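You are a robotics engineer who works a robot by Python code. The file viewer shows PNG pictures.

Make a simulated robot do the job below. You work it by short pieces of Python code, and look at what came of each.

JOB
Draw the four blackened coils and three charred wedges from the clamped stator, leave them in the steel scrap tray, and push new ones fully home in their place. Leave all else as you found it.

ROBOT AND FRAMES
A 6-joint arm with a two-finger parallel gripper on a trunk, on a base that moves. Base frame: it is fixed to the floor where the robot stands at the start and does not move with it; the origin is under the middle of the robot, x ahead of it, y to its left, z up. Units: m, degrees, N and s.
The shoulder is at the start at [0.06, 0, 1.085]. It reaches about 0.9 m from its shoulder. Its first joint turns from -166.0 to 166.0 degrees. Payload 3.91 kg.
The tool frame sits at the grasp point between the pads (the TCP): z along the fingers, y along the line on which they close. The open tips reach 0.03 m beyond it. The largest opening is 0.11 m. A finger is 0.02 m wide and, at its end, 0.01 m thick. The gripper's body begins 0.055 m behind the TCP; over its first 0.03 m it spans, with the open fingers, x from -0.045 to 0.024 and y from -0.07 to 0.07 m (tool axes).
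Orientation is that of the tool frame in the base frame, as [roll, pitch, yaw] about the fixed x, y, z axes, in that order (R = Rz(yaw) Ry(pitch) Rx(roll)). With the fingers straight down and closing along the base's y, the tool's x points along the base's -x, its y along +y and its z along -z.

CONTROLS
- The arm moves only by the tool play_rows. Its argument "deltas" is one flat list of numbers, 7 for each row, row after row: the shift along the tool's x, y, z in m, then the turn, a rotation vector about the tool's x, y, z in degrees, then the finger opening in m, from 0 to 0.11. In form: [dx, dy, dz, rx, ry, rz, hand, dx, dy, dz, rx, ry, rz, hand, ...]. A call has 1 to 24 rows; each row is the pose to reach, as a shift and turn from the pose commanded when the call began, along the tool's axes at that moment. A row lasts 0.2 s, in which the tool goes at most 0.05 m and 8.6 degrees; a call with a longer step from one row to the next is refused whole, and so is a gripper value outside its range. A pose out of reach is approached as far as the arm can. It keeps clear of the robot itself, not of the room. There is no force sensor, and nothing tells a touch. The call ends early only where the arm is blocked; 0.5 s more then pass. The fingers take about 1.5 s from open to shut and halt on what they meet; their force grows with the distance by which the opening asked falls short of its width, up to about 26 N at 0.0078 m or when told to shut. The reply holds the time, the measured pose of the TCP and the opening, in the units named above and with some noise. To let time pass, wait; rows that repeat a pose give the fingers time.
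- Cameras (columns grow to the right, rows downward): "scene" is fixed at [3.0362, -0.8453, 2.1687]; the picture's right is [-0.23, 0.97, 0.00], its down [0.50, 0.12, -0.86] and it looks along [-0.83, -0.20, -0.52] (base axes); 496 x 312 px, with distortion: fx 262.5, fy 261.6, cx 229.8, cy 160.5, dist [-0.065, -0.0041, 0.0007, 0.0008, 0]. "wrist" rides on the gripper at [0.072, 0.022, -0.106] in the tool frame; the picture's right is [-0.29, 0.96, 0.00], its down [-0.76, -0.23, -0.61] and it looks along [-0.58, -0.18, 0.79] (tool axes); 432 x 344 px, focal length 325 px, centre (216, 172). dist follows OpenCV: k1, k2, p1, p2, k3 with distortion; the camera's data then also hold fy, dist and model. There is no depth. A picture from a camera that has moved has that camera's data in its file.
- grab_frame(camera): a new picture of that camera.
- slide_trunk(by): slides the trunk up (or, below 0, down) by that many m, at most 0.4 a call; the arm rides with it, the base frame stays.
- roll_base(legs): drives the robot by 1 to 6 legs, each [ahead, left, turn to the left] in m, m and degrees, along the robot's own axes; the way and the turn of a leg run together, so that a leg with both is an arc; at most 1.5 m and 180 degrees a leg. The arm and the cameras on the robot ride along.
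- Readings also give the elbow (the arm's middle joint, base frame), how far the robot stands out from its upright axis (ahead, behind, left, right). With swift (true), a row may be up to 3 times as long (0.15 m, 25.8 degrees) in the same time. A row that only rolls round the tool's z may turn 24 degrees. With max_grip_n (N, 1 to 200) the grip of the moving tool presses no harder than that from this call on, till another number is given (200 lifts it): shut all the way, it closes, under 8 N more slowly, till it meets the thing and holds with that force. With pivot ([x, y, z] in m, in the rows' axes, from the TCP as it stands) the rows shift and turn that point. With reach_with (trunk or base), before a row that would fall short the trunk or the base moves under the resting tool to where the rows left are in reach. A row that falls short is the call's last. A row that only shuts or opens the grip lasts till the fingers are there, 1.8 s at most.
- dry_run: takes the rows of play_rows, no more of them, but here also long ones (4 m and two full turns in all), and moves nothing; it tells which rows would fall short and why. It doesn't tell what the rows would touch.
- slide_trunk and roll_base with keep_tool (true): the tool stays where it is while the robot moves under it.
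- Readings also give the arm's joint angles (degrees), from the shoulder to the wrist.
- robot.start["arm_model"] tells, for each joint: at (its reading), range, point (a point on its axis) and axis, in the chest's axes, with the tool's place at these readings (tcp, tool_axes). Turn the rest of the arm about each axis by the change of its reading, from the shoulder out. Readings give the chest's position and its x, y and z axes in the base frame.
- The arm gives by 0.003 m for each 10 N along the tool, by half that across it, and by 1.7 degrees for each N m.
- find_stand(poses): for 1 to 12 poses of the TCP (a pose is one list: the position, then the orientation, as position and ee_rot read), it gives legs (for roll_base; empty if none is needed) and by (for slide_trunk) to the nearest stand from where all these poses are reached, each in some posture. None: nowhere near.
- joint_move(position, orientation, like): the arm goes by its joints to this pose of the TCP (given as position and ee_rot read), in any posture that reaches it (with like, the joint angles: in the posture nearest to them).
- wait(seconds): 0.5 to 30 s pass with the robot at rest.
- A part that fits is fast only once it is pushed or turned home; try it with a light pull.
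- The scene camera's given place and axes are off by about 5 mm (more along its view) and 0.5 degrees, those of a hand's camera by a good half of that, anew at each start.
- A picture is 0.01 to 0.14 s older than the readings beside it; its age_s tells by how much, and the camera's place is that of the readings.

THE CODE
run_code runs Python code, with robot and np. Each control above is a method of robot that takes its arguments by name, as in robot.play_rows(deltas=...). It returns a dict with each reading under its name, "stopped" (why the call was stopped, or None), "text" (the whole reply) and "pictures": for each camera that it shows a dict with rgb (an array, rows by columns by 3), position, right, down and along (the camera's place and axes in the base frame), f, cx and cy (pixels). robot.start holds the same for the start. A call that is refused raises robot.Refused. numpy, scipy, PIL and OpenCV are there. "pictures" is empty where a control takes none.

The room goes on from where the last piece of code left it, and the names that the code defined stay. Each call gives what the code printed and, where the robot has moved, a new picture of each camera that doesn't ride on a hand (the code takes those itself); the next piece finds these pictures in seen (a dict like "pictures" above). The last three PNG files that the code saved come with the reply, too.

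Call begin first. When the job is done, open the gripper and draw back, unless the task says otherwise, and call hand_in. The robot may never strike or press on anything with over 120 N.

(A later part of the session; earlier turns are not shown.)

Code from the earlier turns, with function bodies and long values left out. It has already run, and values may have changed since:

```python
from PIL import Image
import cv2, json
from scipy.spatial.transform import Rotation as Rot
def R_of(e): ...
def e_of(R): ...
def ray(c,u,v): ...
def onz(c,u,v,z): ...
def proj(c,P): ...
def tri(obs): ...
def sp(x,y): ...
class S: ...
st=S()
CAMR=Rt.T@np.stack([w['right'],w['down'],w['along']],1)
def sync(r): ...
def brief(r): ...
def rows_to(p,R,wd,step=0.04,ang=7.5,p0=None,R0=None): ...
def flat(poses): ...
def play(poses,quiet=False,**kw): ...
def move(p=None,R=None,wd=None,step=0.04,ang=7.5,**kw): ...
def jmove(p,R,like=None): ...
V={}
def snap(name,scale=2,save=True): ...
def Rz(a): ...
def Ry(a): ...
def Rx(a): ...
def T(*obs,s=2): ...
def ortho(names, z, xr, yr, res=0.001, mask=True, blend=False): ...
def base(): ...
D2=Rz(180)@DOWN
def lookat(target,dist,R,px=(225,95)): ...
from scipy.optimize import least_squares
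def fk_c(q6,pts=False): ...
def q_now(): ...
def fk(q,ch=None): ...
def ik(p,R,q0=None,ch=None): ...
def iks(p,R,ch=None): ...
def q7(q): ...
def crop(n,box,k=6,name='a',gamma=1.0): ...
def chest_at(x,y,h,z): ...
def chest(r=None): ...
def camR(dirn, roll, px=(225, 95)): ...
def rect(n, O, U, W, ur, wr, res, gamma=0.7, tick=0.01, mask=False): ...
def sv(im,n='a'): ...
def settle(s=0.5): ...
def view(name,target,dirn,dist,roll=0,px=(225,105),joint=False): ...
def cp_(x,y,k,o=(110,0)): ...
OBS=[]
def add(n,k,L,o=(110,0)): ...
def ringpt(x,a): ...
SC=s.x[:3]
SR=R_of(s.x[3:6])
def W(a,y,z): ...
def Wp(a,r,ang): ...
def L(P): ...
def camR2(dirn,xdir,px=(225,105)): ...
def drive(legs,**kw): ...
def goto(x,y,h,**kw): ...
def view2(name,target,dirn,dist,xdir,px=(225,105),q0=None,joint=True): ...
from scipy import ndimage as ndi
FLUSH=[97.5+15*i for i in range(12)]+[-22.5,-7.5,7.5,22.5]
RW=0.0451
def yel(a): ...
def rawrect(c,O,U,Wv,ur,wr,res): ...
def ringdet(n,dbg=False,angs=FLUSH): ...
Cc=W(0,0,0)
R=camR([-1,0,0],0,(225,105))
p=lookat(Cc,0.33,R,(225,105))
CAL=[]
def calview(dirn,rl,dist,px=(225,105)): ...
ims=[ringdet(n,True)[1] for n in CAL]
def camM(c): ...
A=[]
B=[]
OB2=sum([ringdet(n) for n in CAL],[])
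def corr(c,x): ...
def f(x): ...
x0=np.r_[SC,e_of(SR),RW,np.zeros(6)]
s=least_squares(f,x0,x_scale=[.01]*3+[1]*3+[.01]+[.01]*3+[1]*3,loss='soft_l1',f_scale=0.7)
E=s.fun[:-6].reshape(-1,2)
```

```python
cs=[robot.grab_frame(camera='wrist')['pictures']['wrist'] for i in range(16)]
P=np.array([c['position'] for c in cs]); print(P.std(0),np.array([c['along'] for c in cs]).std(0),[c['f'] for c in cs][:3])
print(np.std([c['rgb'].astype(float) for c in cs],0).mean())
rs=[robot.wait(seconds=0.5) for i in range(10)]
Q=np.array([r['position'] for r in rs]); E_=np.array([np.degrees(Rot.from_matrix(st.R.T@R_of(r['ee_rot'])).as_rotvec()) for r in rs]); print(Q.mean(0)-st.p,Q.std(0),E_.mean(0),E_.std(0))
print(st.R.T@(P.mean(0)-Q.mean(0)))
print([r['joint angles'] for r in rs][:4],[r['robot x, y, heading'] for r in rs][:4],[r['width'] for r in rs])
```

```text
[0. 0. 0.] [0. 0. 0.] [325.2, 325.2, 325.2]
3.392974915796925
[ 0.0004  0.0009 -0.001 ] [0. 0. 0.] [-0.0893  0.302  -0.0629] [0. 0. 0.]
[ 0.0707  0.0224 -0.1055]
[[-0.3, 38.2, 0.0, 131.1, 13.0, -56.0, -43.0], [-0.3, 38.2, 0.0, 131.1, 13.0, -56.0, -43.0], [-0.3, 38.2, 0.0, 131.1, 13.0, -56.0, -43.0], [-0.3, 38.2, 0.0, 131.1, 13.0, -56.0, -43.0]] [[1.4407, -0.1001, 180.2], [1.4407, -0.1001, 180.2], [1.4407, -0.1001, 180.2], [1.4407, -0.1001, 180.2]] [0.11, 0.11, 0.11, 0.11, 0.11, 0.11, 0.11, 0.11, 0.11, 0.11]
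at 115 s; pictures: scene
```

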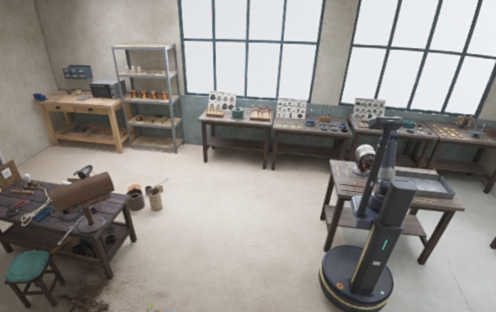

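```python
LST=[([-1,0,0],0,0.28),([-1,0,0],0,0.36),([-1,0,0],50,0.29),([-1,0,0],95,0.28),([-1,0.2,-0.15],95,0.29),([-1,0.2,-0.2],140,0.30),([-1,0,-0.2],95,0.36),([-1,-0.2,0.1],30,0.29),([-1,0,0.2],0,0.29),([-1,0,0],-50,0.29),([-1,0,0],-95,0.28),([-1,-0.2,-0.15],-95,0.29),([-1,-0.1,-0.15],-140,0.29),([-1,0,-0.15],-95,0.36),([-1,0,0],-40,0.33)]
for n,(dirn,rl,dist) in zip(CAL,LST):
    R=camR(dirn,rl,(225,105)); V[n]['cR']=R; V[n]['cp']=lookat(Cc,dist,R,(225,105))
CP=np.mean(A,0); U,_,Vt=np.linalg.svd(np.mean([V[n]['tR'].T@V[n]['M0'] for n in CAL],0)); CR=U@Vt
print(CP,CR)
for n in CAL:
    c=V[n]; U,_,Vt=np.linalg.svd(c['M0']); c['M0']=U@Vt; c['kR']=c['M0']@CR.T; c['kp']=c['pos0']-c['kR']@CP
    print(n,np.round((c['tp']-c['cp'])*1e3,1),np.round((c['kp']-c['cp'])*1e3,1),np.round(np.degrees(Rot.from_matrix(c['tR']@c['cR'].T).as_rotvec()),2),np.round(np.degrees(Rot.from_matrix(c['kR']@c['cR'].T).as_rotvec()),2))
def mkcam(p,R,x):
    M=R@CR@Rot.from_rotvec(np.radians(x[3:6])).as_matrix()
    return dict(position=p+R@(CP+x[:3]),right=M[:,0],down=M[:,1],along=M[:,2],f=325.2,cx=216.,cy=172.)
def blend(c,wp,wr):
    p=wp[0]*c['cp']+wp[1]*c['tp']+wp[2]*c['kp']
    rv=wr[1]*Rot.from_matrix(c['tR']@c['cR'].T).as_rotvec()+wr[2]*Rot.from_matrix(c['kR']@c['cR'].T).as_rotvec()
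    return p,Rot.from_rotvec(rv).as_matrix()@c['cR']
for wp,wr in [((1,0,0),(1,0,0)),((0,1,0),(0,1,0)),((0,0,1),(0,0,1)),((0,.5,.5),(0,.5,.5)),((1,0,0),(0,.5,.5)),((.5,.25,.25),(0,.5,.5)),((.5,.25,.25),(0,0,1))]:
    PS={n:blend(V[n],wp,wr) for n in CAL}
    def f(x):
        cs={n:mkcam(*PS[n],x[7:]) for n in CAL}
        e=np.concatenate([proj(cs[n],ringpt(x,a))[0]-uv for n,a,uv in OB2])
        return np.r_[e,x[7:10]/0.003*2,x[10:13]/0.3*2]
    s=least_squares(f,x0,x_scale=[.01]*3+[1]*3+[.01]+[.01]*3+[1]*3)
    E=s.fun[:-6].reshape(-1,2); m=np.array([E[[i for i,o in enumerate(OB2) if o[0]==n]].mean(0) for n in CAL])
    print(wp,wr,s.x,np.sqrt((m**2).mean()))
```

```text
[ 0.0718  0.0221 -0.1056] [[-0.29   -0.7601 -0.5816]
 [ 0.957  -0.2305 -0.1759]
 [-0.0004 -0.6076  0.7942]]
c0 [-0.2  0.3 -0.1] [ 0.5 -1.2 -1.9] [-0.14  0.01 -0.3 ] [-0.05  0.03 -0.39]
c1 [ 0.9 -0.9 -0.1] [ 0.9 -2.4  0.6] [-0.14  0.11 -0.2 ] [-0.07  0.05 -0.19]
c2 [ 0.7 -0.  -0.9] [ 0.3  0.4 -1. ] [ 0.16 -0.06 -0.06] [ 0.23 -0.04 -0.11]
c3 [-0.8  0.9  1.5] [ 1.6  0.7 -0.2] [-0.06  0.19 -0.01] [-0.03 -0.    0.01]
c4 [ 0.4 -0.1 -0.9] [-0.7 -0.5 -0.5] [ 0.24 -0.    0.26] [0.1  0.05 0.16]
c5 [-0.2 -0.7 -0.2] [ 0.3 -1.4 -1.1] [ 0.18 -0.02  0.06] [ 0.18 -0.11  0.05]
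c6 [ 1.7  0.9 -0.3] [ 0.9 -1.5  0.1] [0.03 0.29 0.01] [-0.02  0.3  -0.02]
c7 [ 1.5  1.1 -2.3] [ 0.5  0.9 -1.5] [-0.01  0.05 -0.13] [ 0.08  0.1  -0.04]
c8 [ 0.8 -0.1  1. ] [ 0.1 -1.5  0.3] [0.06 0.1  0.14] [0.03 0.17 0.25]
c9 [ 0.8  0.6 -0.5] [-0.  -1.5 -1.1] [-0.06 -0.08  0.13] [ 0.02 -0.19  0.11]
c10 [-0.1 -0.5 -0.6] [-0.5 -0.7 -0.3] [ 0.22  0.06 -0.09] [ 0.16 -0.05 -0.12]
c11 [-0.7  1.2  0.4] [-0.5  0.2  0.4] [ 0.15 -0.05  0.15] [ 0.18 -0.    0.  ]
c12 [-0.9 -0.4 -0.8] [-1.1 -2.7  0.1] [-0.08 -0.25 -0.1 ] [-0.1  -0.23 -0.12]
c13 [-1.3 -0.6 -2.2] [ 0.7 -0.9  0. ] [ 0.09  0.22 -0.03] [ 0.08  0.25 -0.02]
c14 [ 0.4  0.9 -1. ] [-0.1  0.3 -1. ] [ 0.05 -0.3  -0.1 ] [-0.05 -0.25 -0.08]
(1, 0, 0) (1, 0, 0) [ 0.7587 -0.0626  0.9506 -0.1818 -0.1174  2.0638  0.0452  0.0018 -0.0034 -0.0002  0.0723 -0.1295 -0.0318] 0.7761373612234023
(0, 1, 0) (0, 1, 0) [ 0.757  -0.0623  0.9502 -0.1323 -0.0235  2.3383  0.0458  0.0029 -0.0024 -0.0017 -0.0265 -0.2741 -0.0431] 0.7227929486030203
(0, 0, 1) (0, 0, 1) [ 0.7553 -0.0633  0.9499 -0.1499 -0.2397  2.0989  0.0459  0.0032 -0.0028 -0.0004 -0.1016 -0.1716 -0.0146] 0.6308790269835204
(0, 0.5, 0.5) (0, 0.5, 0.5) [ 0.7562 -0.0628  0.95   -0.1424 -0.1486  2.2187  0.0457  0.0027 -0.0026 -0.0003 -0.0663 -0.2305 -0.03  ] 0.4497876528662884
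(1, 0, 0) (0, 0.5, 0.5) [ 0.758  -0.0625  0.9506 -0.1265 -0.3766  1.9842  0.0453  0.0022 -0.0038 -0.      0.0091 -0.0526 -0.021 ] 0.6736884448132878
(0.5, 0.25, 0.25) (0, 0.5, 0.5) [ 0.7572 -0.0627  0.9503 -0.1343 -0.2707  2.1002  0.0454  0.0022 -0.0032  0.0003 -0.029  -0.142  -0.026 ] 0.42412506631395014
(0.5, 0.25, 0.25) (0, 0, 1) [ 0.7572 -0.0626  0.9503 -0.1307 -0.2551  2.085   0.0454  0.0022 -0.0033  0.0002 -0.0201 -0.1375 -0.0287] 0.4721554836000936
at 115 s; pictures: none, as the robot has not moved
```

```python
XC=np.array([0.0024,-0.0030,0.0,-0.04,-0.17,-0.03])
SC=np.array([0.7570,-0.0627,0.9503]); SR=Rz(2.1); RW=0.0455
def fix(c,usecmd=True):
    U,_,Vt=np.linalg.svd(c['M0']); c['M0']=U@Vt; c['kR']=c['M0']@CR.T; c['kp']=c['pos0']-c['kR']@CP
    if 'cp' not in c: c['cp']=c['tp']; c['cR']=c['tR']; usecmd=False
    if np.linalg.norm((c['tp']+c['kp'])/2-c['cp'])>0.003: usecmd=False
    p,R=blend(c,(.4,.3,.3) if usecmd else (0,.5,.5),(0,.5,.5)); c['P']=p; c['R']=R; c.update(mkcam(p,R,XC))
for n in V:
    if 'tp' in V[n]: fix(V[n])
def snap(name,N=6,save=False,scale=2,usecmd=True,gamma=0.8):
    cs=[robot.grab_frame(camera='wrist')['pictures']['wrist'] for i in range(N)]
    c=cs[-1]; c['f32']=np.mean([k['rgb'] for k in cs],0).astype(np.float32); c['rgb']=np.round(c['f32']).astype(np.uint8)
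    r=st.last; c['tp']=np.array(r['position']); c['tR']=R_of(r['ee_rot']); c['width']=r['width']; c['cp']=st.p.copy(); c['cR']=st.R.copy()
    c['pos0']=np.array(c['position']); c['M0']=camM(c); fix(c,usecmd); V[name]=c
    if save: show(name,scale=scale,gamma=gamma)
    return c
def show(n,box=(0,0,432,280),scale=2,gamma=0.8,pts=None,lines=None,out=None,ret=False):
    a=(255*(V[n]['rgb']/255.)**gamma).astype(np.uint8)[box[1]:box[3],box[0]:box[2]]
    im=cv2.resize(a,None,fx=scale,fy=scale,interpolation=cv2.INTER_CUBIC)
    def px(P): return ((proj(V[n],P)-box[:2]+0.5)*scale-0.5)
    if pts is not None:
        for q in px(pts): cv2.circle(im,tuple(int(v) for v in np.round(q*16)),32,(0,255,0),-1,cv2.LINE_AA,4)
    for l in lines or []: cv2.polylines(im,[np.round(px(l)*16).astype(np.int32)],False,(0,255,255),1,cv2.LINE_AA,4)
    if ret: return im
    sv(im,out or n)
def grip(wd,n=1,**kw):
    r=play([(st.p,st.R,wd)]*n,quiet=True,**kw); return r
def tipbox(c,wd=None,zt=0.03,hx=0.01,th=0.01):
    wd=c['width'] if wd is None else wd; Ls=[]
    for s_ in (1,-1):
        y0=s_*wd/2;y1=s_*(wd/2+th)
        l=np.array([[hx,y0,-0.02],[hx,y0,zt],[-hx,y0,zt],[-hx,y0,-0.02],[-hx,y0,zt],[-hx,y1,zt],[hx,y1,zt],[hx,y0,zt]])
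        Ls.append(l@c['R'].T+c['P'])
    return Ls
R=camR([-0.5,-0.4,-1],0); move([1.0,-0.2,1.05],Ry(25)@D2)
ims=[]
for wd in (0.11,0.06,0.025,0.0):
    grip(wd); settle(); c=snap('f%d'%(wd*1000)); print(c['width']); ims.append(show('f%d'%(wd*1000),box=(0,40,432,280),lines=tipbox(c),ret=True))
sv(np.vstack([np.hstack(ims[:2]),np.hstack(ims[2:])]))
show('f0',box=(170,80,310,240),scale=7,lines=tipbox(V['f0']),out='b')
show('f25',box=(150,80,320,240),scale=7,lines=tipbox(V['f25']),out='c')
```

```text
t 117.1 p [1.0, -0.1998, 1.0503] e [-179.2, 25.5, -0.1] w 0.11 j [-17.5, 11.5, 0.0, 112.4, 165.6, -32.5, -151.5] stop None
0.11
0.0595
0.0246
0.0003
at 122 s; pictures: scene, a.png, b.png, c.png
```

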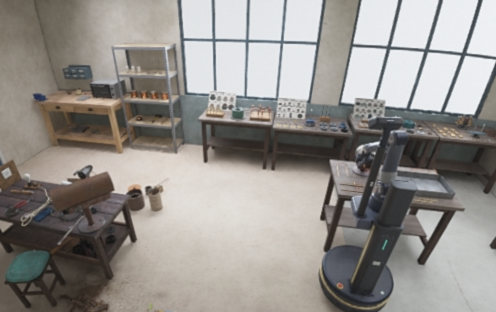

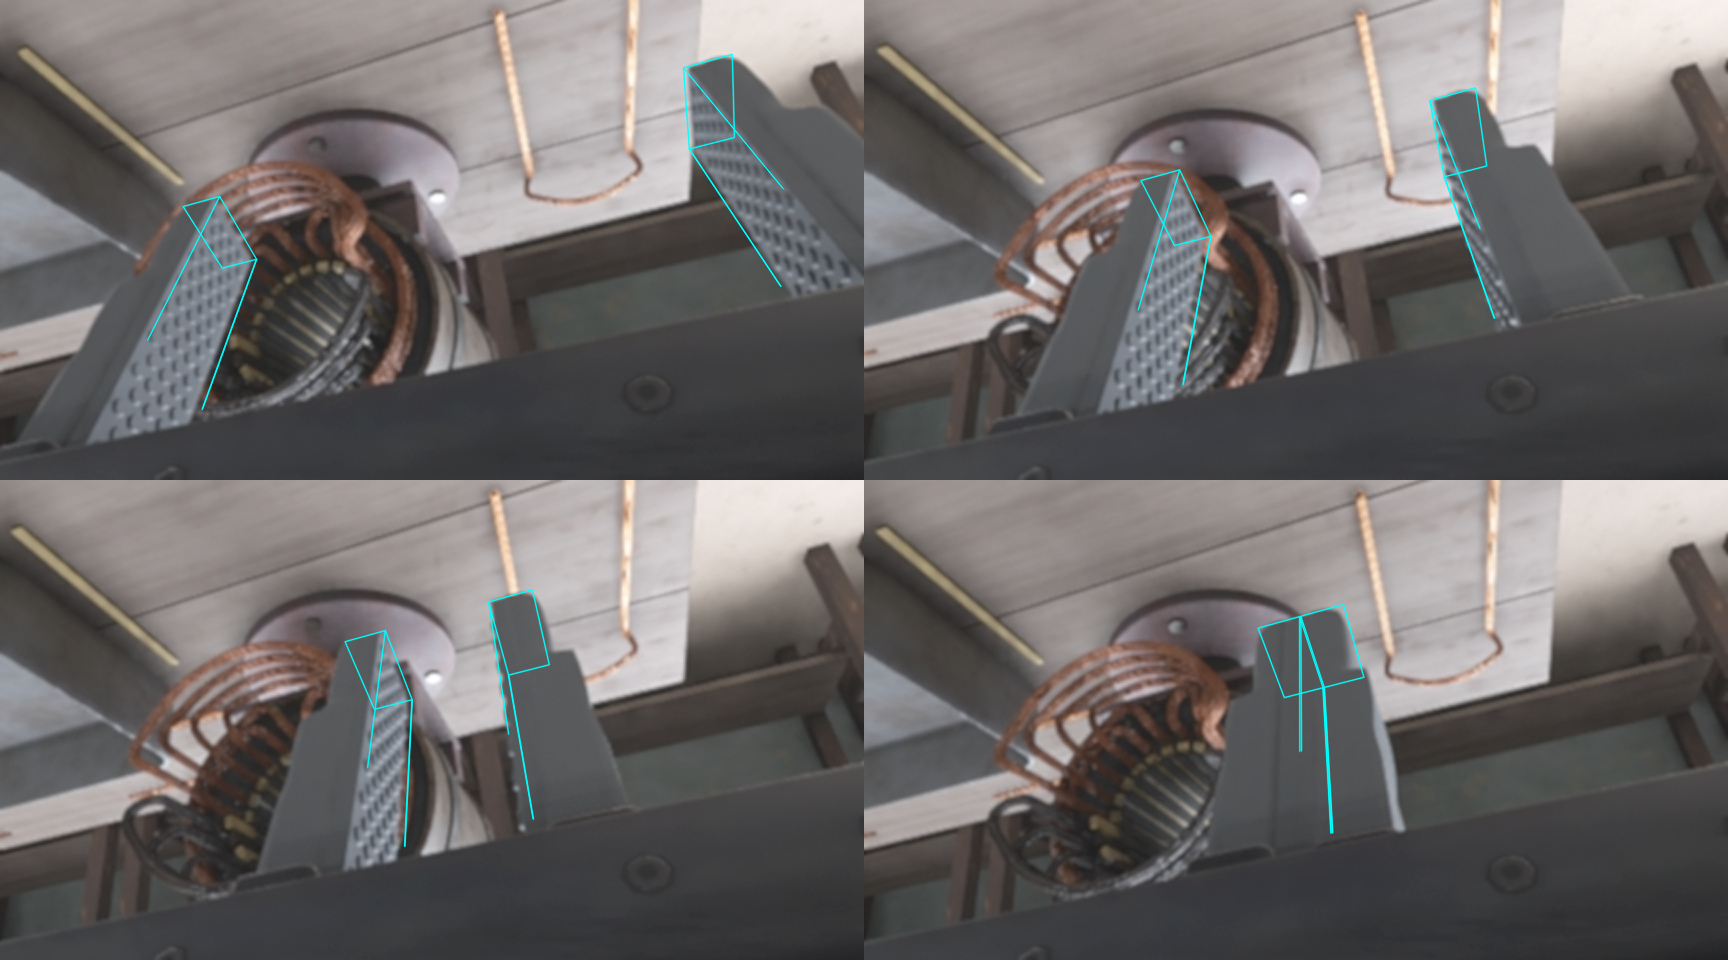

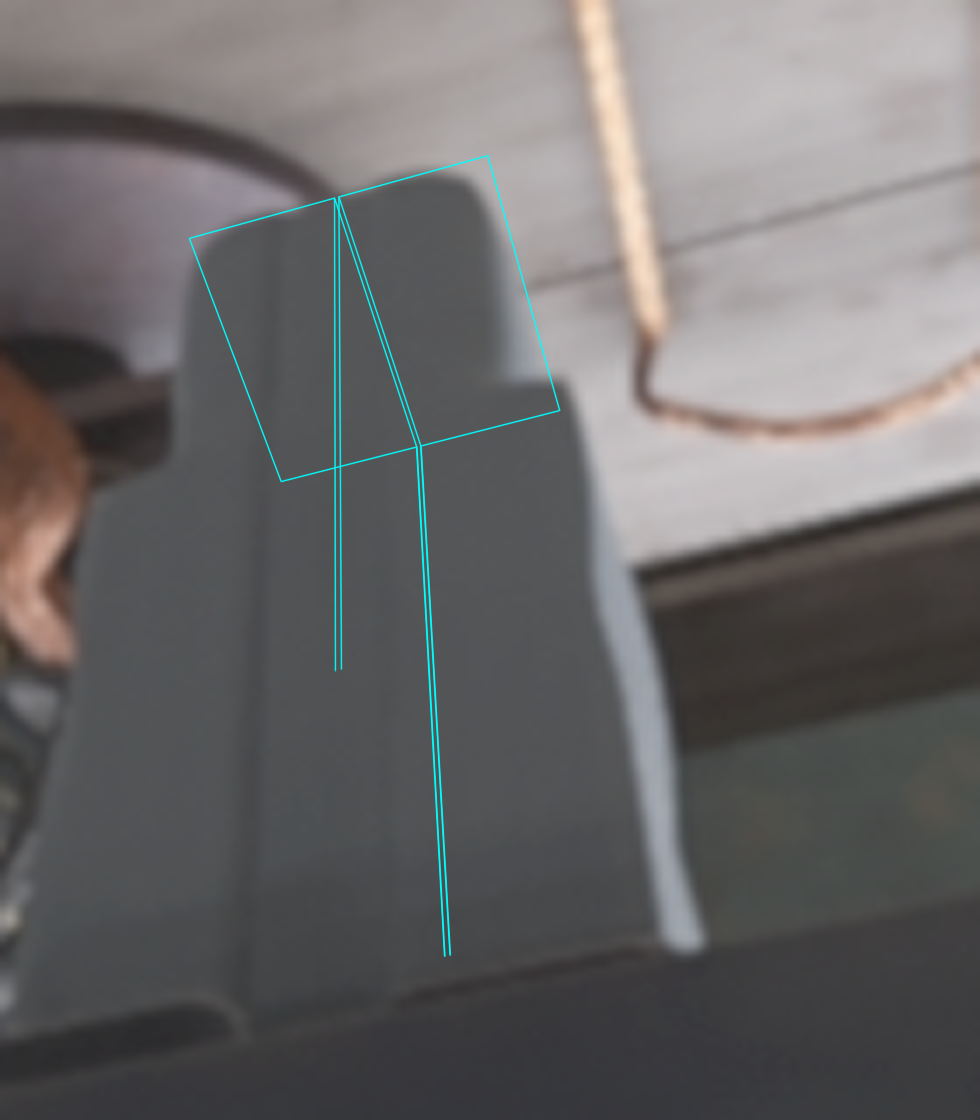

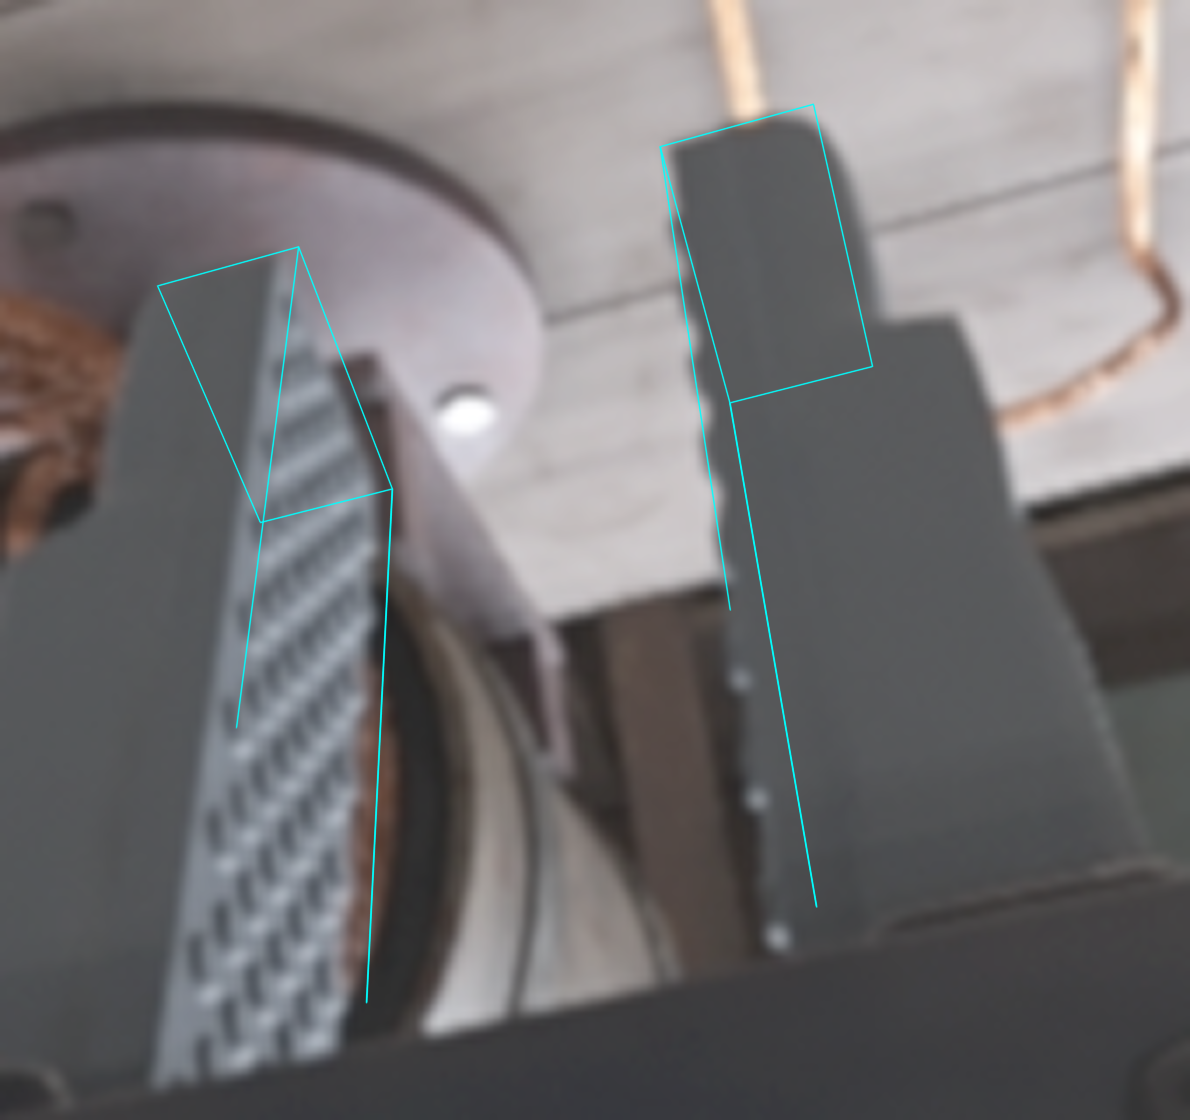

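```python
TH=[37.5,52.5,67.5,82.5]; AK=[0.0395,0.0525,0.0655,0.0785]
def pol(a,r,ang): return np.array([a,r*np.sin(np.radians(ang)),r*np.cos(np.radians(ang))])
def coil_local(k,rl=0.054,Rc=0.067,b=0.008,dl=6,a0=0.0,ak=None):
    th=TH[k]; ak=AK[k] if ak is None else ak
    return np.array([pol(a0,rl,-th),pol(ak-b,rl,-th)]+[pol(ak,Rc,t) for t in np.linspace(-th+dl,th-dl,21)]+[pol(ak-b,rl,th),pol(a0,rl,th)])
def toW(P): return np.asarray(P)@SR.T+SC
Ls=[toW(coil_local(k)) for k in range(4)]
def autobox(n,P,m=12):
    uv=proj(V[n],P); return (max(0,int(uv[:,0].min())-m),max(0,int(uv[:,1].min())-m),min(432,int(uv[:,0].max())+m),min(344,int(uv[:,1].max())+m))
def tile(ims,cols=2):
    h=max(i.shape[0] for i in ims); w_=max(i.shape[1] for i in ims); ims=[np.pad(i,((0,h-i.shape[0]),(0,w_-i.shape[1]),(0,0))) for i in ims]
    while len(ims)%cols: ims.append(ims[0]*0)
    return np.vstack([np.hstack(ims[i:i+cols]) for i in range(0,len(ims),cols)])
sv(tile([show(n,box=autobox(n,np.vstack(Ls)),scale=4,lines=Ls,ret=True,gamma=0.6) for n in ('v15','v16','v17','v14','v12','c0')]))
```

```text
at 122 s; pictures: none, as the robot has not moved
```

View /workdir/runs/start0/a.png

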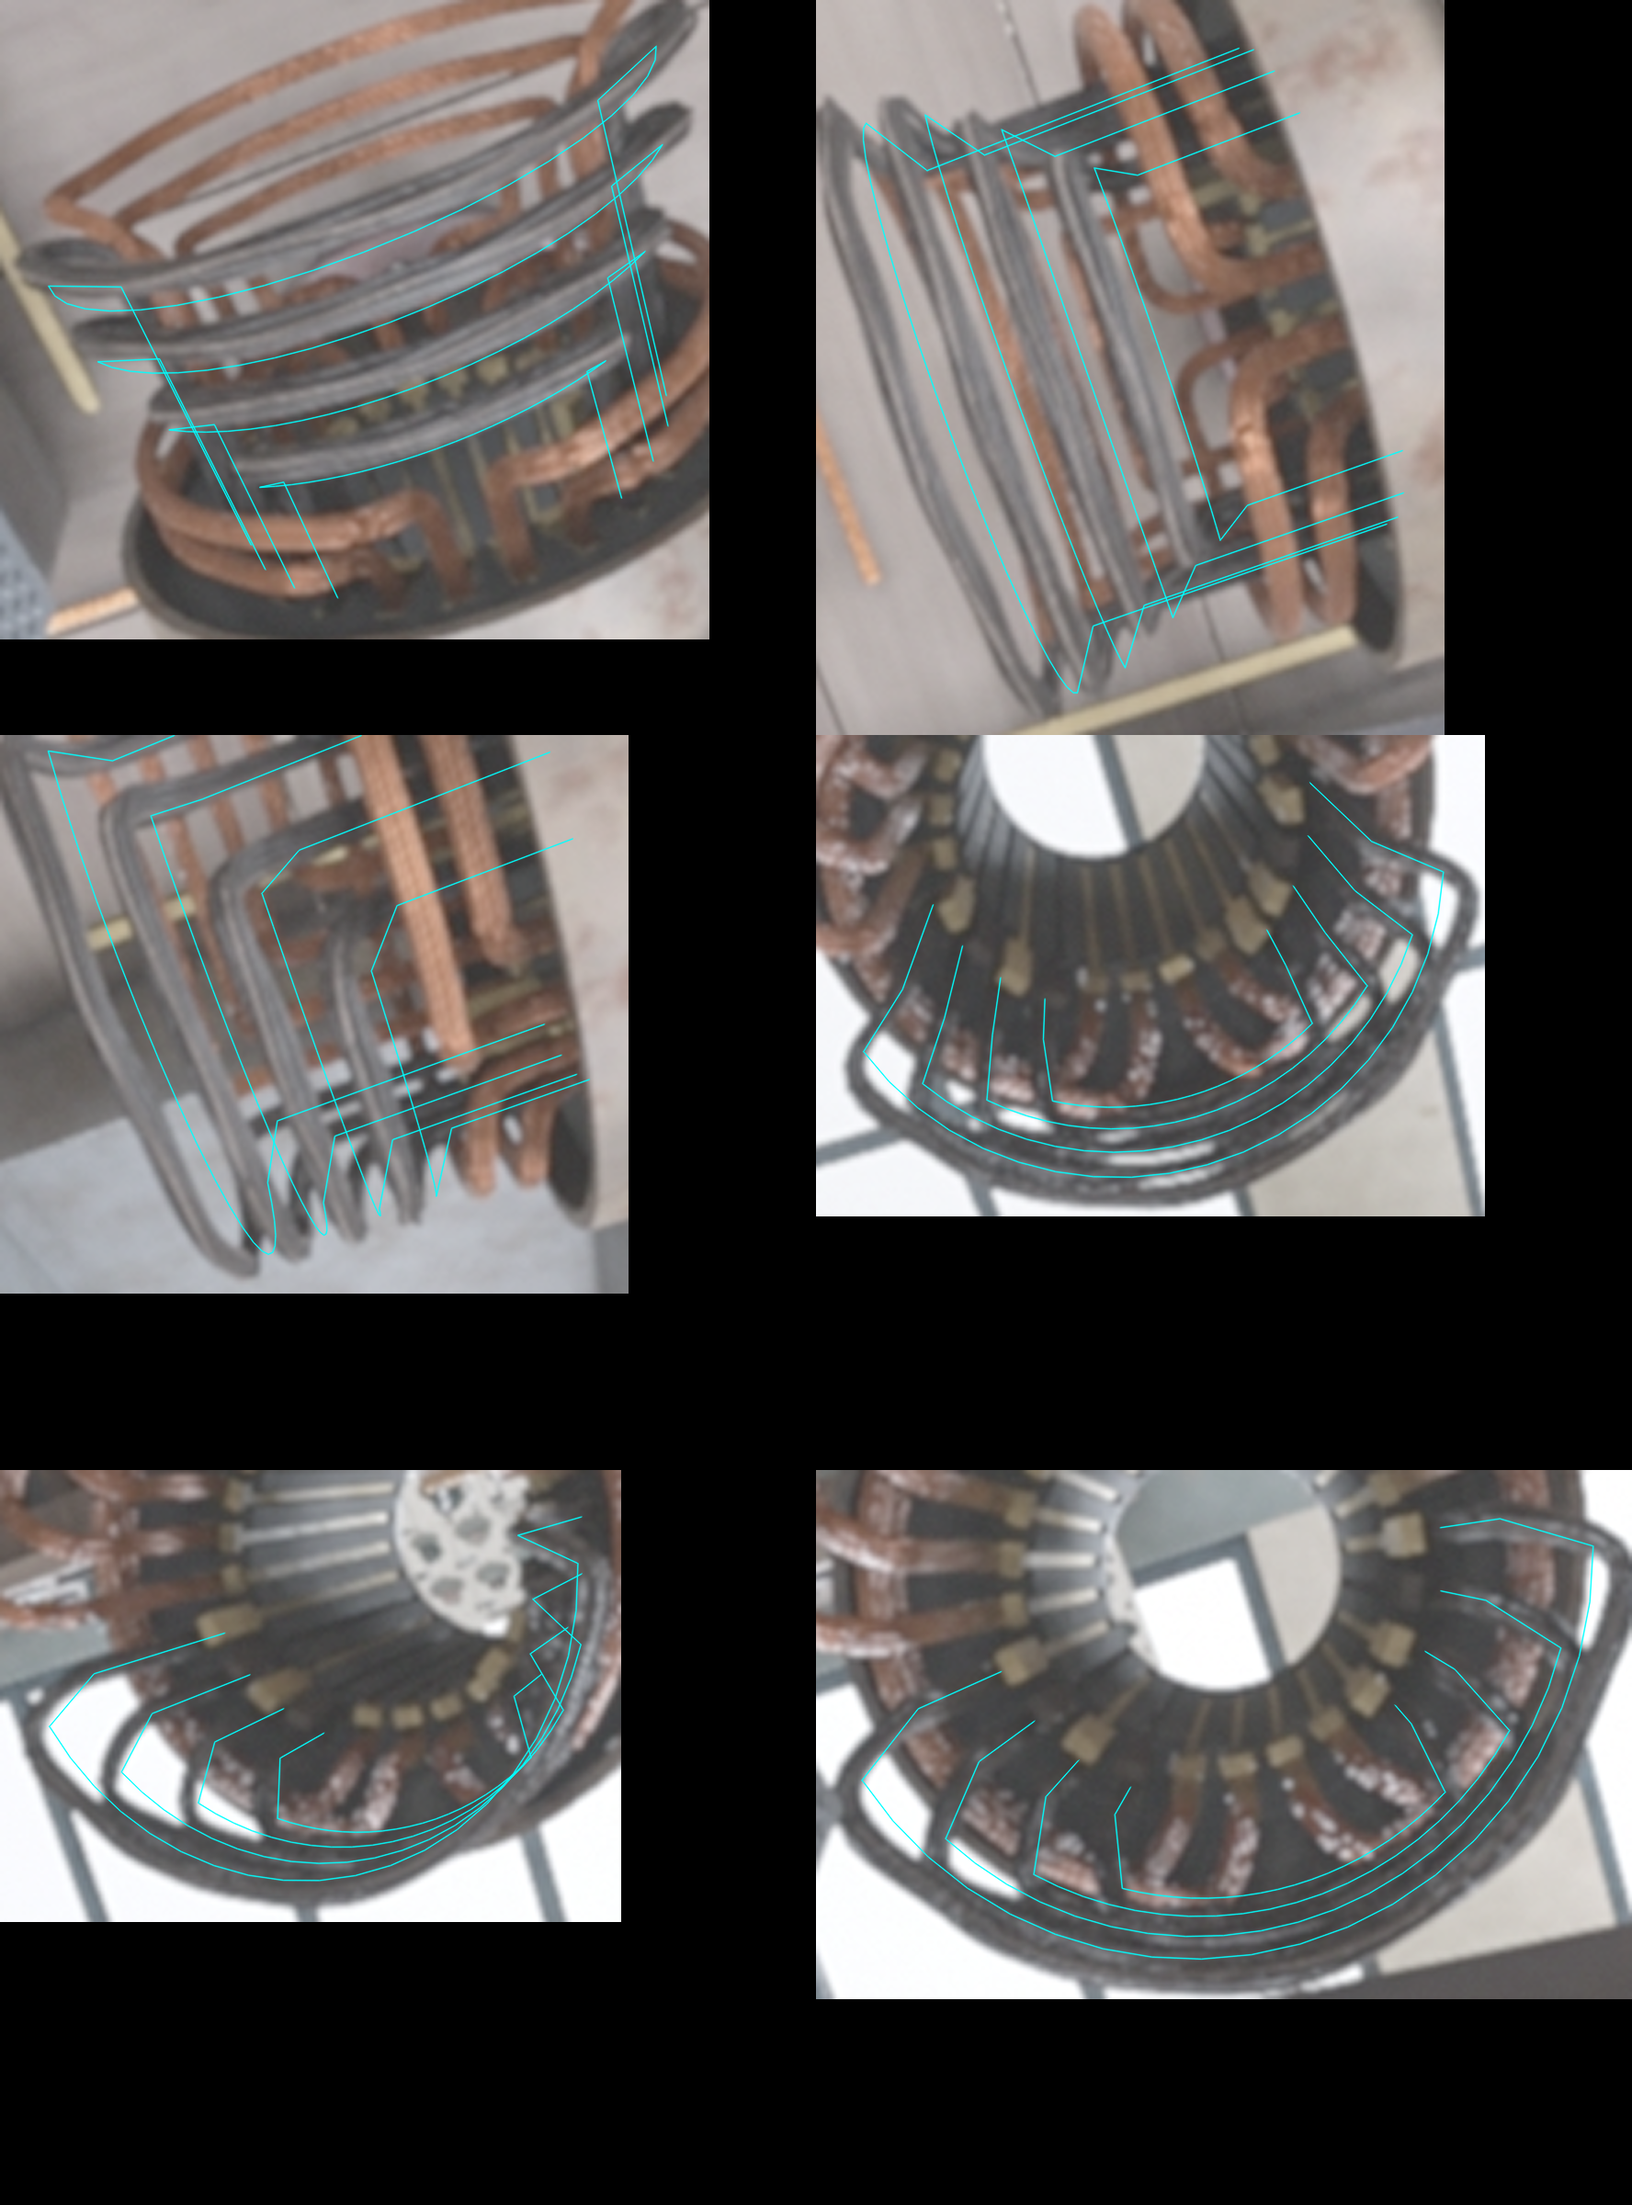

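```python
a=rect('v16',W(0,0,0.068),SR[:,1],-SR[:,0],(-0.07,0.07),(-0.10,0.0),0.0002,tick=0.005)
b=rect('v15',W(0,0,0.068),SR[:,1],-SR[:,0],(-0.07,0.07),(-0.10,0.0),0.0002,tick=0.005)
c=rect('c0',W(0.084,0,0),SR[:,1],SR[:,2],(-0.07,0.07),(-0.01,0.09),0.0002,tick=0.005)
d=rect('c8',W(0.084,0,0),SR[:,1],SR[:,2],(-0.07,0.07),(-0.01,0.09),0.0002,tick=0.005)
sv(tile([a,b,c,d]))
for n in ('v16','v15','c0','c8'): print(L(V[n]['position']))
```

```text
[ 0.0526 -0.0063  0.2776]
[ 0.1437 -0.0071  0.2633]
[ 0.2823 -0.0139  0.0003]
[ 0.2865 -0.013  -0.0561]
at 122 s; pictures: a.png
```

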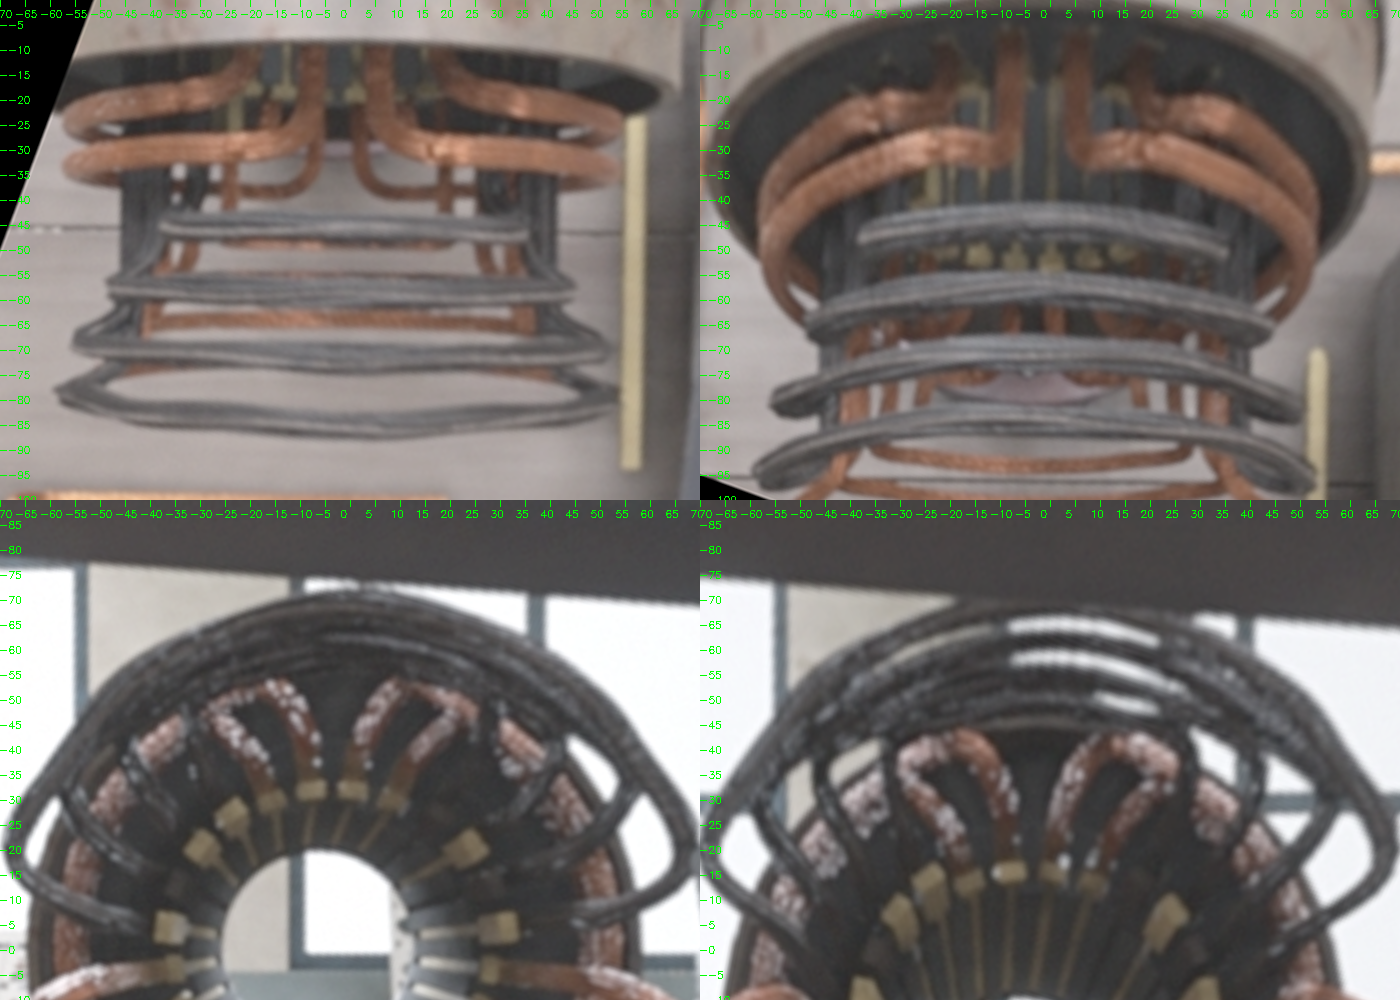

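```python
AK=[0.045,0.058,0.071,0.084]; RC=0.068; RL=0.054; LIN=0.125
# tool orientation in the stator/coil frame: z along -a, y up, pitched down by beta, yawed about own y by gamma
TB=np.stack([[0,-1,0],[0,0,1],[-1,0,0]],1).astype(float)
def pinchR(beta,gamma=0): return TB@Rx(beta)@Ry(gamma)
print(pinchR(30)[:,2],pinchR(0,12)[:,2])
def pinch_local(k,beta,gamma=0,d=0.006,ang=0):
    Rr=Rx(-ang); R=Rr@pinchR(beta,gamma); return Rr@np.array([AK[k],0,RC])-R[:,2]*(0.03-d),R
c=V['f0']; ims=[]
for beta,gamma in ((0,0),(0,12),(30,0),(30,12),(30,20),(40,20)):
    Ls=[]
    for k in (0,3):
        p,R=pinch_local(k,beta,gamma); P=(coil_local(k,RL,RC,a0=-LIN)-p)@R; Ls.append(P@c['R'].T+c['P'])
    im=show('f0',scale=1,lines=Ls,ret=True); cv2.putText(im,'%d %d'%(beta,gamma),(5,270),0,0.6,(255,255,0),1); ims.append(im)
sv(tile(ims,3))
for bx,by,cz in ((1.53,0.0,1.087),(1.53,0.0,0.95),(1.56,-0.05,1.087),(1.56,-0.05,0.9),(1.56,-0.05,0.8)):
    ch=chest_at(bx,by,180,cz); print(bx,by,cz)
    for beta in (15,30):
      for da in (0,0.2):
        p,R=pinch_local(1,beta,15); q,e=ik(toW(p+[da,0,0]),SR@R,[0,30,100,0,-30,-90],ch); print('  ',beta,da,np.round(q),round(e,2))
```

```text
[-0.866  0.    -0.5  ] [-0.9781 -0.2079  0.    ]
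1.53 0.0 1.087
   15 0 [  -1.   43.   77. -100.  -14. -172.] 10.69
   15 0.2 [  -3.    9.  117. -100.  -10. -172.] 14.44
   30 0 [  -0.   43.   81.  -99.  -16. -172.] 3.61
   30 0.2 [  -1.   14.  116. -100.  -14. -172.] 7.74
1.53 0.0 0.95
   15 0 [  -0.   31.   80.  -99.  -16. -172.] 5.1
   15 0.2 [  -1.   -2.  116.  -99.  -14. -172.] 6.88
   30 0 [   0.   31.   79. -119.  -20. -151.] 0.0
   30 0.2 [   2.    2.  115. -100.  -19. -172.] 0.21
1.56 -0.05 1.087
   15 0 [   5.   48.   70. -102.  -20. -172.] 9.93
   15 0.2 [   6.   16.  110. -103.  -17. -172.] 14.61
   30 0 [   6.   47.   74. -102.  -21. -172.] 2.84
   30 0.2 [   8.   20.  109. -104.  -21. -172.] 7.75
1.56 -0.05 0.9
   15 0 [   6.   33.   73. -100.  -23. -172.] 2.48
   15 0.2 [  10.    1.  108. -102.  -25. -172.] 4.86
   30 0 [   6.   33.   67. -131.  -30. -139.] 0.0
   30 0.2 [  11.    4.  105. -116.  -30. -158.] 0.0
1.56 -0.05 0.8
   15 0 [   6.   28.   66. -114.  -26. -156.] 0.0
   15 0.2 [  13.   -2.  102. -102.  -30. -170.] 0.0
   30 0 [   6.   31.   53. -146.  -42. -121.] 0.0
   30 0.2 [  11.   -0.   91. -137.  -41. -133.] 0.0
at 122 s; pictures: a.png
```

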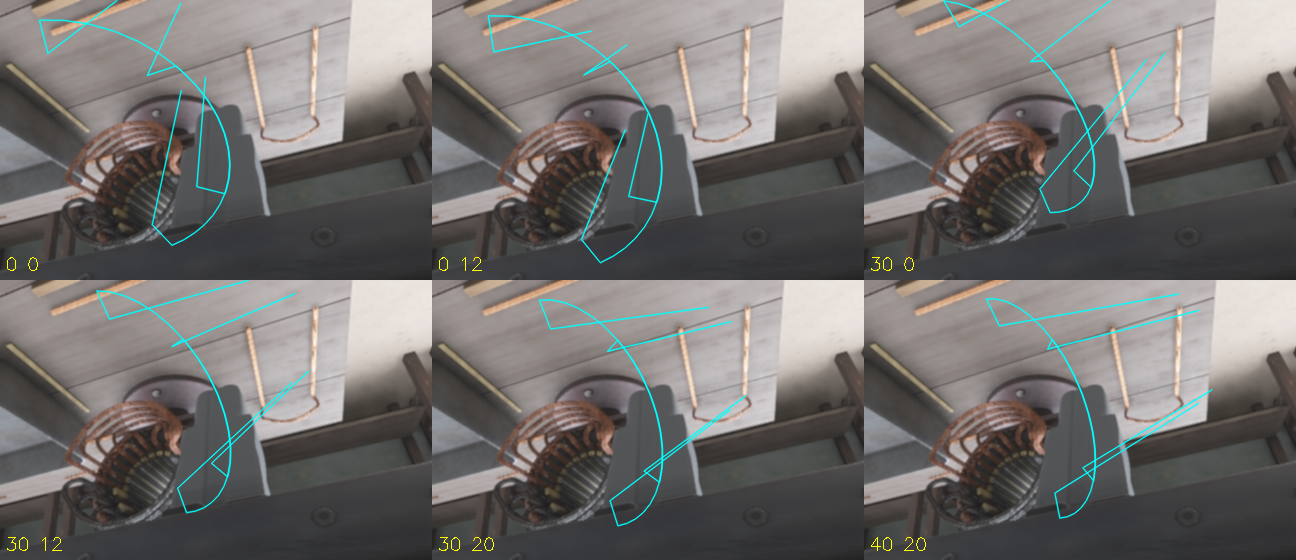

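```python
Image.fromarray(ortho(['v5','v4','v3','v9'],0.783,(0.45,1.15),(-0.4,0.8))).save('a.png')
# tray rim
T(('v3',463,291),('v9',250,343)) if 0 else None
for bx,by,cz in ((1.53,-0.05,0.85),(1.53,0.0,0.85),(1.53,-0.05,0.75)):
    ch=chest_at(bx,by,180,cz); print(bx,by,cz)
    for beta,gam in ((30,0),(30,8),(30,20),(15,20)):
      for da in (0,0.18):
        p,R=pinch_local(1,beta,gam); q,e=ik(toW(p+[da,0,0]),SR@R,[0,30,70,30,40,60],ch); print('  ',beta,gam,da,np.round(q),round(e,2))
    R=Rz(-45)@pinchR(45,0); q,e=ik(np.array([0.95,0.28,0.87]),R,[0,30,70,30,40,60],ch); print('  tray',np.round(q),round(e,2))
```

```text
1.53 -0.05 0.85
   30 0 0 [-1. 25. 70.  3. 25. 87.] 0.0
   30 0 0.18 [  0.  -3. 101.   6.  22.  84.] 0.0
   30 8 0 [ 3. 26. 69. 27. 28. 63.] 0.0
   30 8 0.18 [  7.  -2. 101.  36.  27.  52.] 0.0
   30 20 0 [ 9. 28. 66. 50. 40. 41.] 0.0
   30 20 0.18 [15.  1. 99. 59. 42. 29.] 0.0
   15 20 0 [ 9. 27. 77. 86. 31.  1.] 0.0
   15 20 0.18 [ 16.   1. 108.  92.  38.  -8.] 0.0
  tray [ 28.  34.  78. -27.  27. 126.] 0.0
1.53 0.0 0.85
   30 0 0 [ -7.  26.  69. -10.  26. 101.] 0.0
   30 0 0.18 [-10.  -2. 101. -18.  23. 110.] 0.0
   30 8 0 [-3. 26. 69. 17. 26. 75.] 0.0
   30 8 0.18 [ -4.  -2. 101.  18.  22.  74.] 0.0
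   30 20 0 [ 3. 28. 67. 46. 35. 47.] 0.0
   30 20 0.18 [  6.  -0. 100.  53.  34.  38.] 0.0
   15 20 0 [ 3. 26. 78. 88. 25.  1.] 0.0
   15 20 0.18 [  6.  -1. 110.  96.  28.  -9.] 0.0
  tray [ 23.  31.  83. -35.  28. 138.] 0.0
1.53 -0.05 0.75
   30 0 0 [-1. 25. 53.  2. 42. 88.] 0.0
   30 0 0.18 [ 0. -4. 85.  3. 39. 86.] 0.0
   30 8 0 [ 3. 25. 53. 18. 44. 74.] 0.0
   30 8 0.18 [ 7. -4. 85. 24. 42. 68.] 0.0
   30 20 0 [ 9. 28. 50. 38. 52. 58.] 0.0
   30 20 0.18 [15. -0. 83. 46. 52. 48.] 0.0
   15 20 0 [ 9. 24. 64. 62. 35. 29.] 0.0
   15 20 0.18 [16. -3. 94. 69. 41. 20.] 0.0
  tray [ 28.  28.  68. -18.  41. 116.] 0.0
at 122 s; pictures: a.png
```

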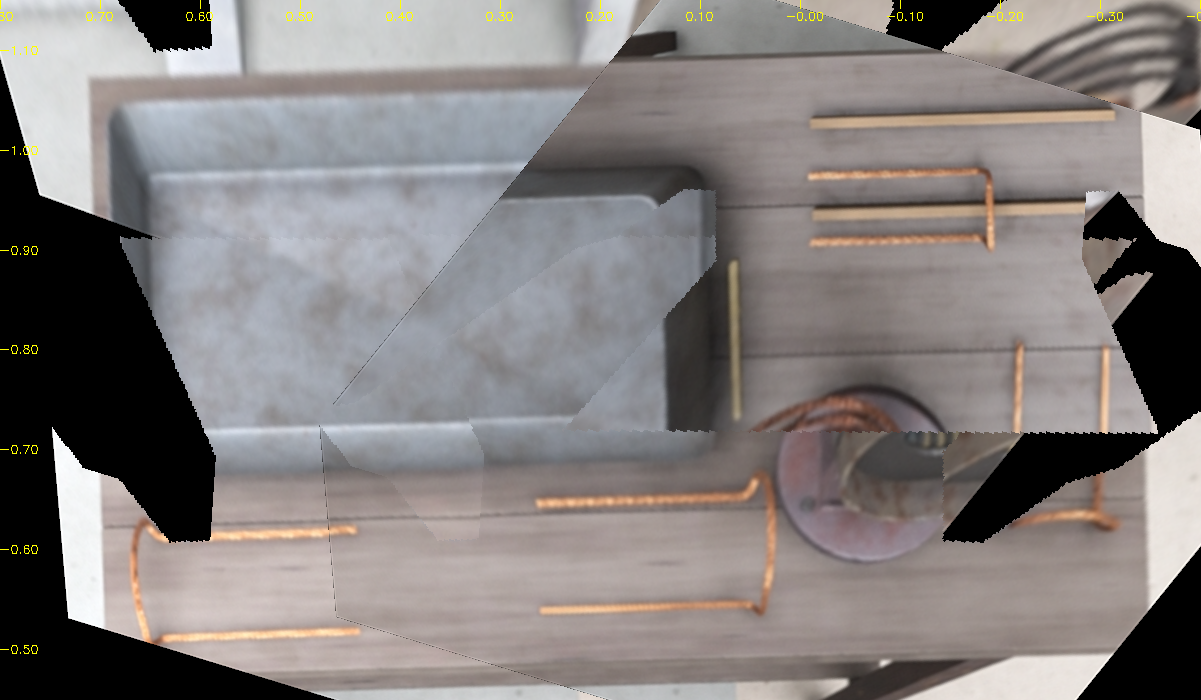

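```python
move(st.p+[0,0,0.08]); grip(0.11)
view2('t1',[0.97,0.18,0.78],[-0.1,0.2,-1],0.42,[1,0,0],q0=[20,20,80,0,70,20]); show('t1')
view2('t2',[1.0,0.42,0.78],[-0.2,0.3,-1],0.42,[1,-0.5,0],q0=[50,30,60,0,70,20]); show('t2')
sv(ortho(['t1','t2'],0.783,(0.7,1.15),(-0.05,0.75),res=0.0008))
```

```text
STOP/SHORT None 0.0631621722235708
t: 122.8
position: [1.0001, -0.2028, 1.0669]
ee_rot: [-178.8, 25.7, 0.0]
width: 0.0003
joint angles: [-18.1, 9.7, 0.0, 111.0, 165.4, -35.7, -151.4]
elbow: [1.3474, -0.1093, 1.4474]
out of reach, approached as far as the arm can: row 1 (row 1: joint 4 at its end (1 is at the shoulder); short by 0.01 m and 1.0 degrees)
joints allow a turn about the tool's z of: [320.0, -20.0]
trunk travel left (down, up): [-0.525, 0.065]
robot x, y, heading: [1.4408, -0.1001, 180.2]
stands out: [0.462, 0.296, 0.299, 0.296]
chest position: [1.4396, -0.1101, 1.0857]
chest axes: [[-1.0, 0.0002, -0.0002], [-0.0002, -0.9999, -0.0102], [-0.0002, -0.0102, 0.9999]]
t 129.4 p [0.978, 0.1314, 1.07] e [-174.3, -19.1, -4.0] w 0.1096 j [25.8, 39.5, 0.0, 67.3, -11.8, 89.2, -21.0] stop None
t 131.5 p [1.042, 0.353, 1.0623] e [-176.3, -8.0, -28.1] w 0.1096 j [51.6, 51.1, 0.0, 46.9, -6.2, 88.2, -23.2] stop None
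at 132 s; pictures: scene, t1.png, t2.png, a.png
```

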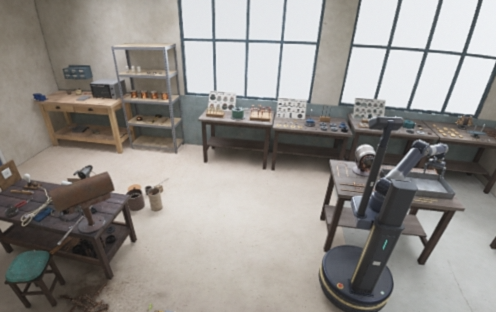

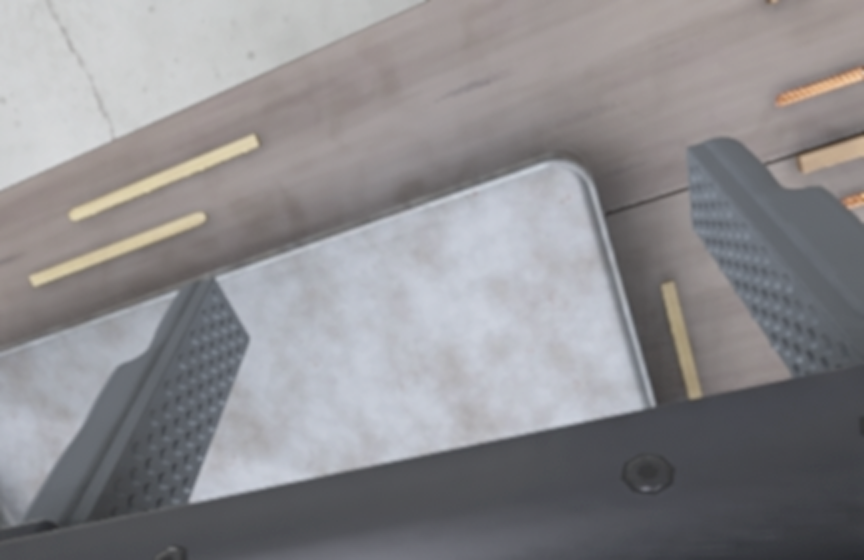

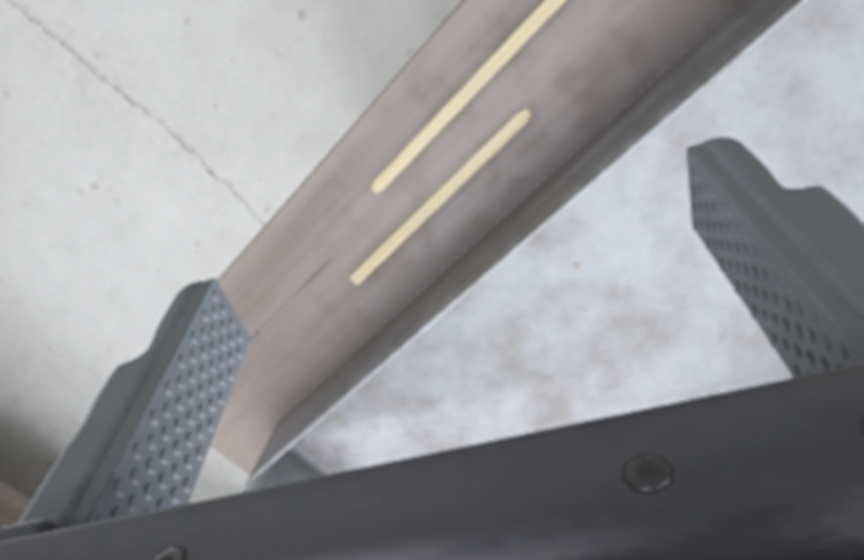

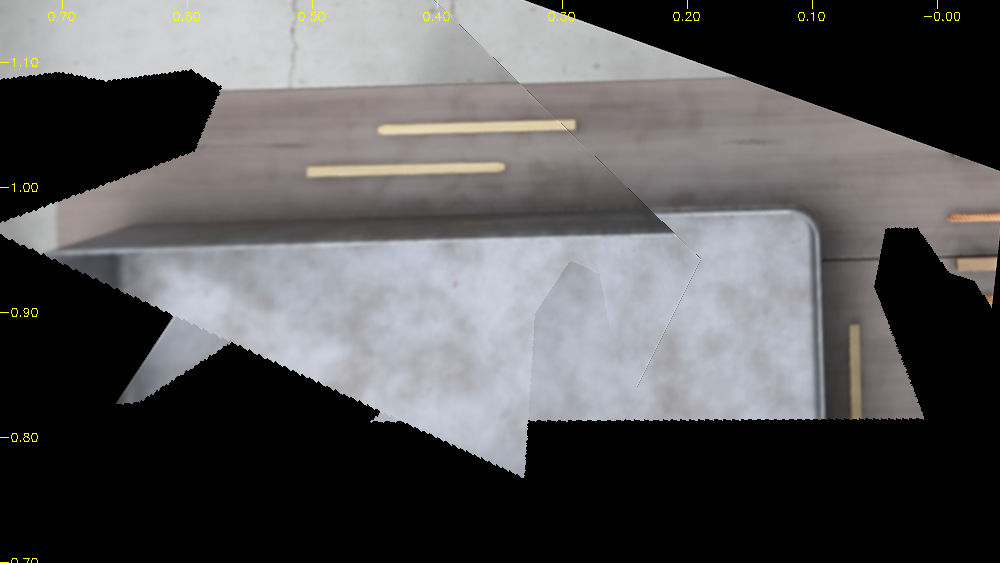

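```python
move([1.05,0.1,1.15],D2)
goto(1.53,-0.05,180)
p,R=pinch_local(3,30,8,d=0.006); Pg=toW(p); Rg=SR@R
pre=toW(p+[0.10,0,0.03])
q,e=ik(pre,Rg,[3,10,90,30,30,60]); print(q,e)
move([1.05,-0.05,1.12],Rz(-90)@D2)
def trunk(to,**kw):
    r=robot.slide_trunk(by=float(to-st.last['chest position'][2]),**kw); sync(r); print('chest',r['chest position']); brief(r); return r
trunk(0.80,keep_tool=True)
print(e_of(st.R),e_of(Rg))
```

```text
t 134.0 p [1.0484, 0.1004, 1.1492] e [-179.8, -0.1, -0.1] w 0.1096 j [32.5, 15.4, 0.0, 85.5, 0.1, 79.3, -32.4] stop None
base [1.5298, -0.0518, 179.8] None
t 135.4 p [1.1398, 0.1514, 1.1489] e [-179.8, 0.0, -0.2] w 0.1096 j [32.6, 15.5, 0.0, 85.4, 0.3, 79.5, -32.5] stop None
[  5.2778  25.5441 111.3606 136.7866  21.6363 -52.8271] 3.265191121396011e-14
t 138.3 p [1.0485, -0.0515, 1.1209] e [-179.9, -0.2, -90.2] w 0.1096 j [1.5, 21.1, 0.0, 83.0, 0.8, 75.9, 88.4] stop None
chest [1.5288, -0.0581, 0.8811]
t 141.8 p [1.0485, -0.0516, 1.1212] e [-179.9, -0.1, -90.0] w 0.1096 j [1.5, 20.1, 0.0, 48.9, 0.7, 111.1, 88.6] stop None
[-179.9   -0.1  -90. ] [119.758   -3.9902 -80.9606]
at 142 s; pictures: scene
```

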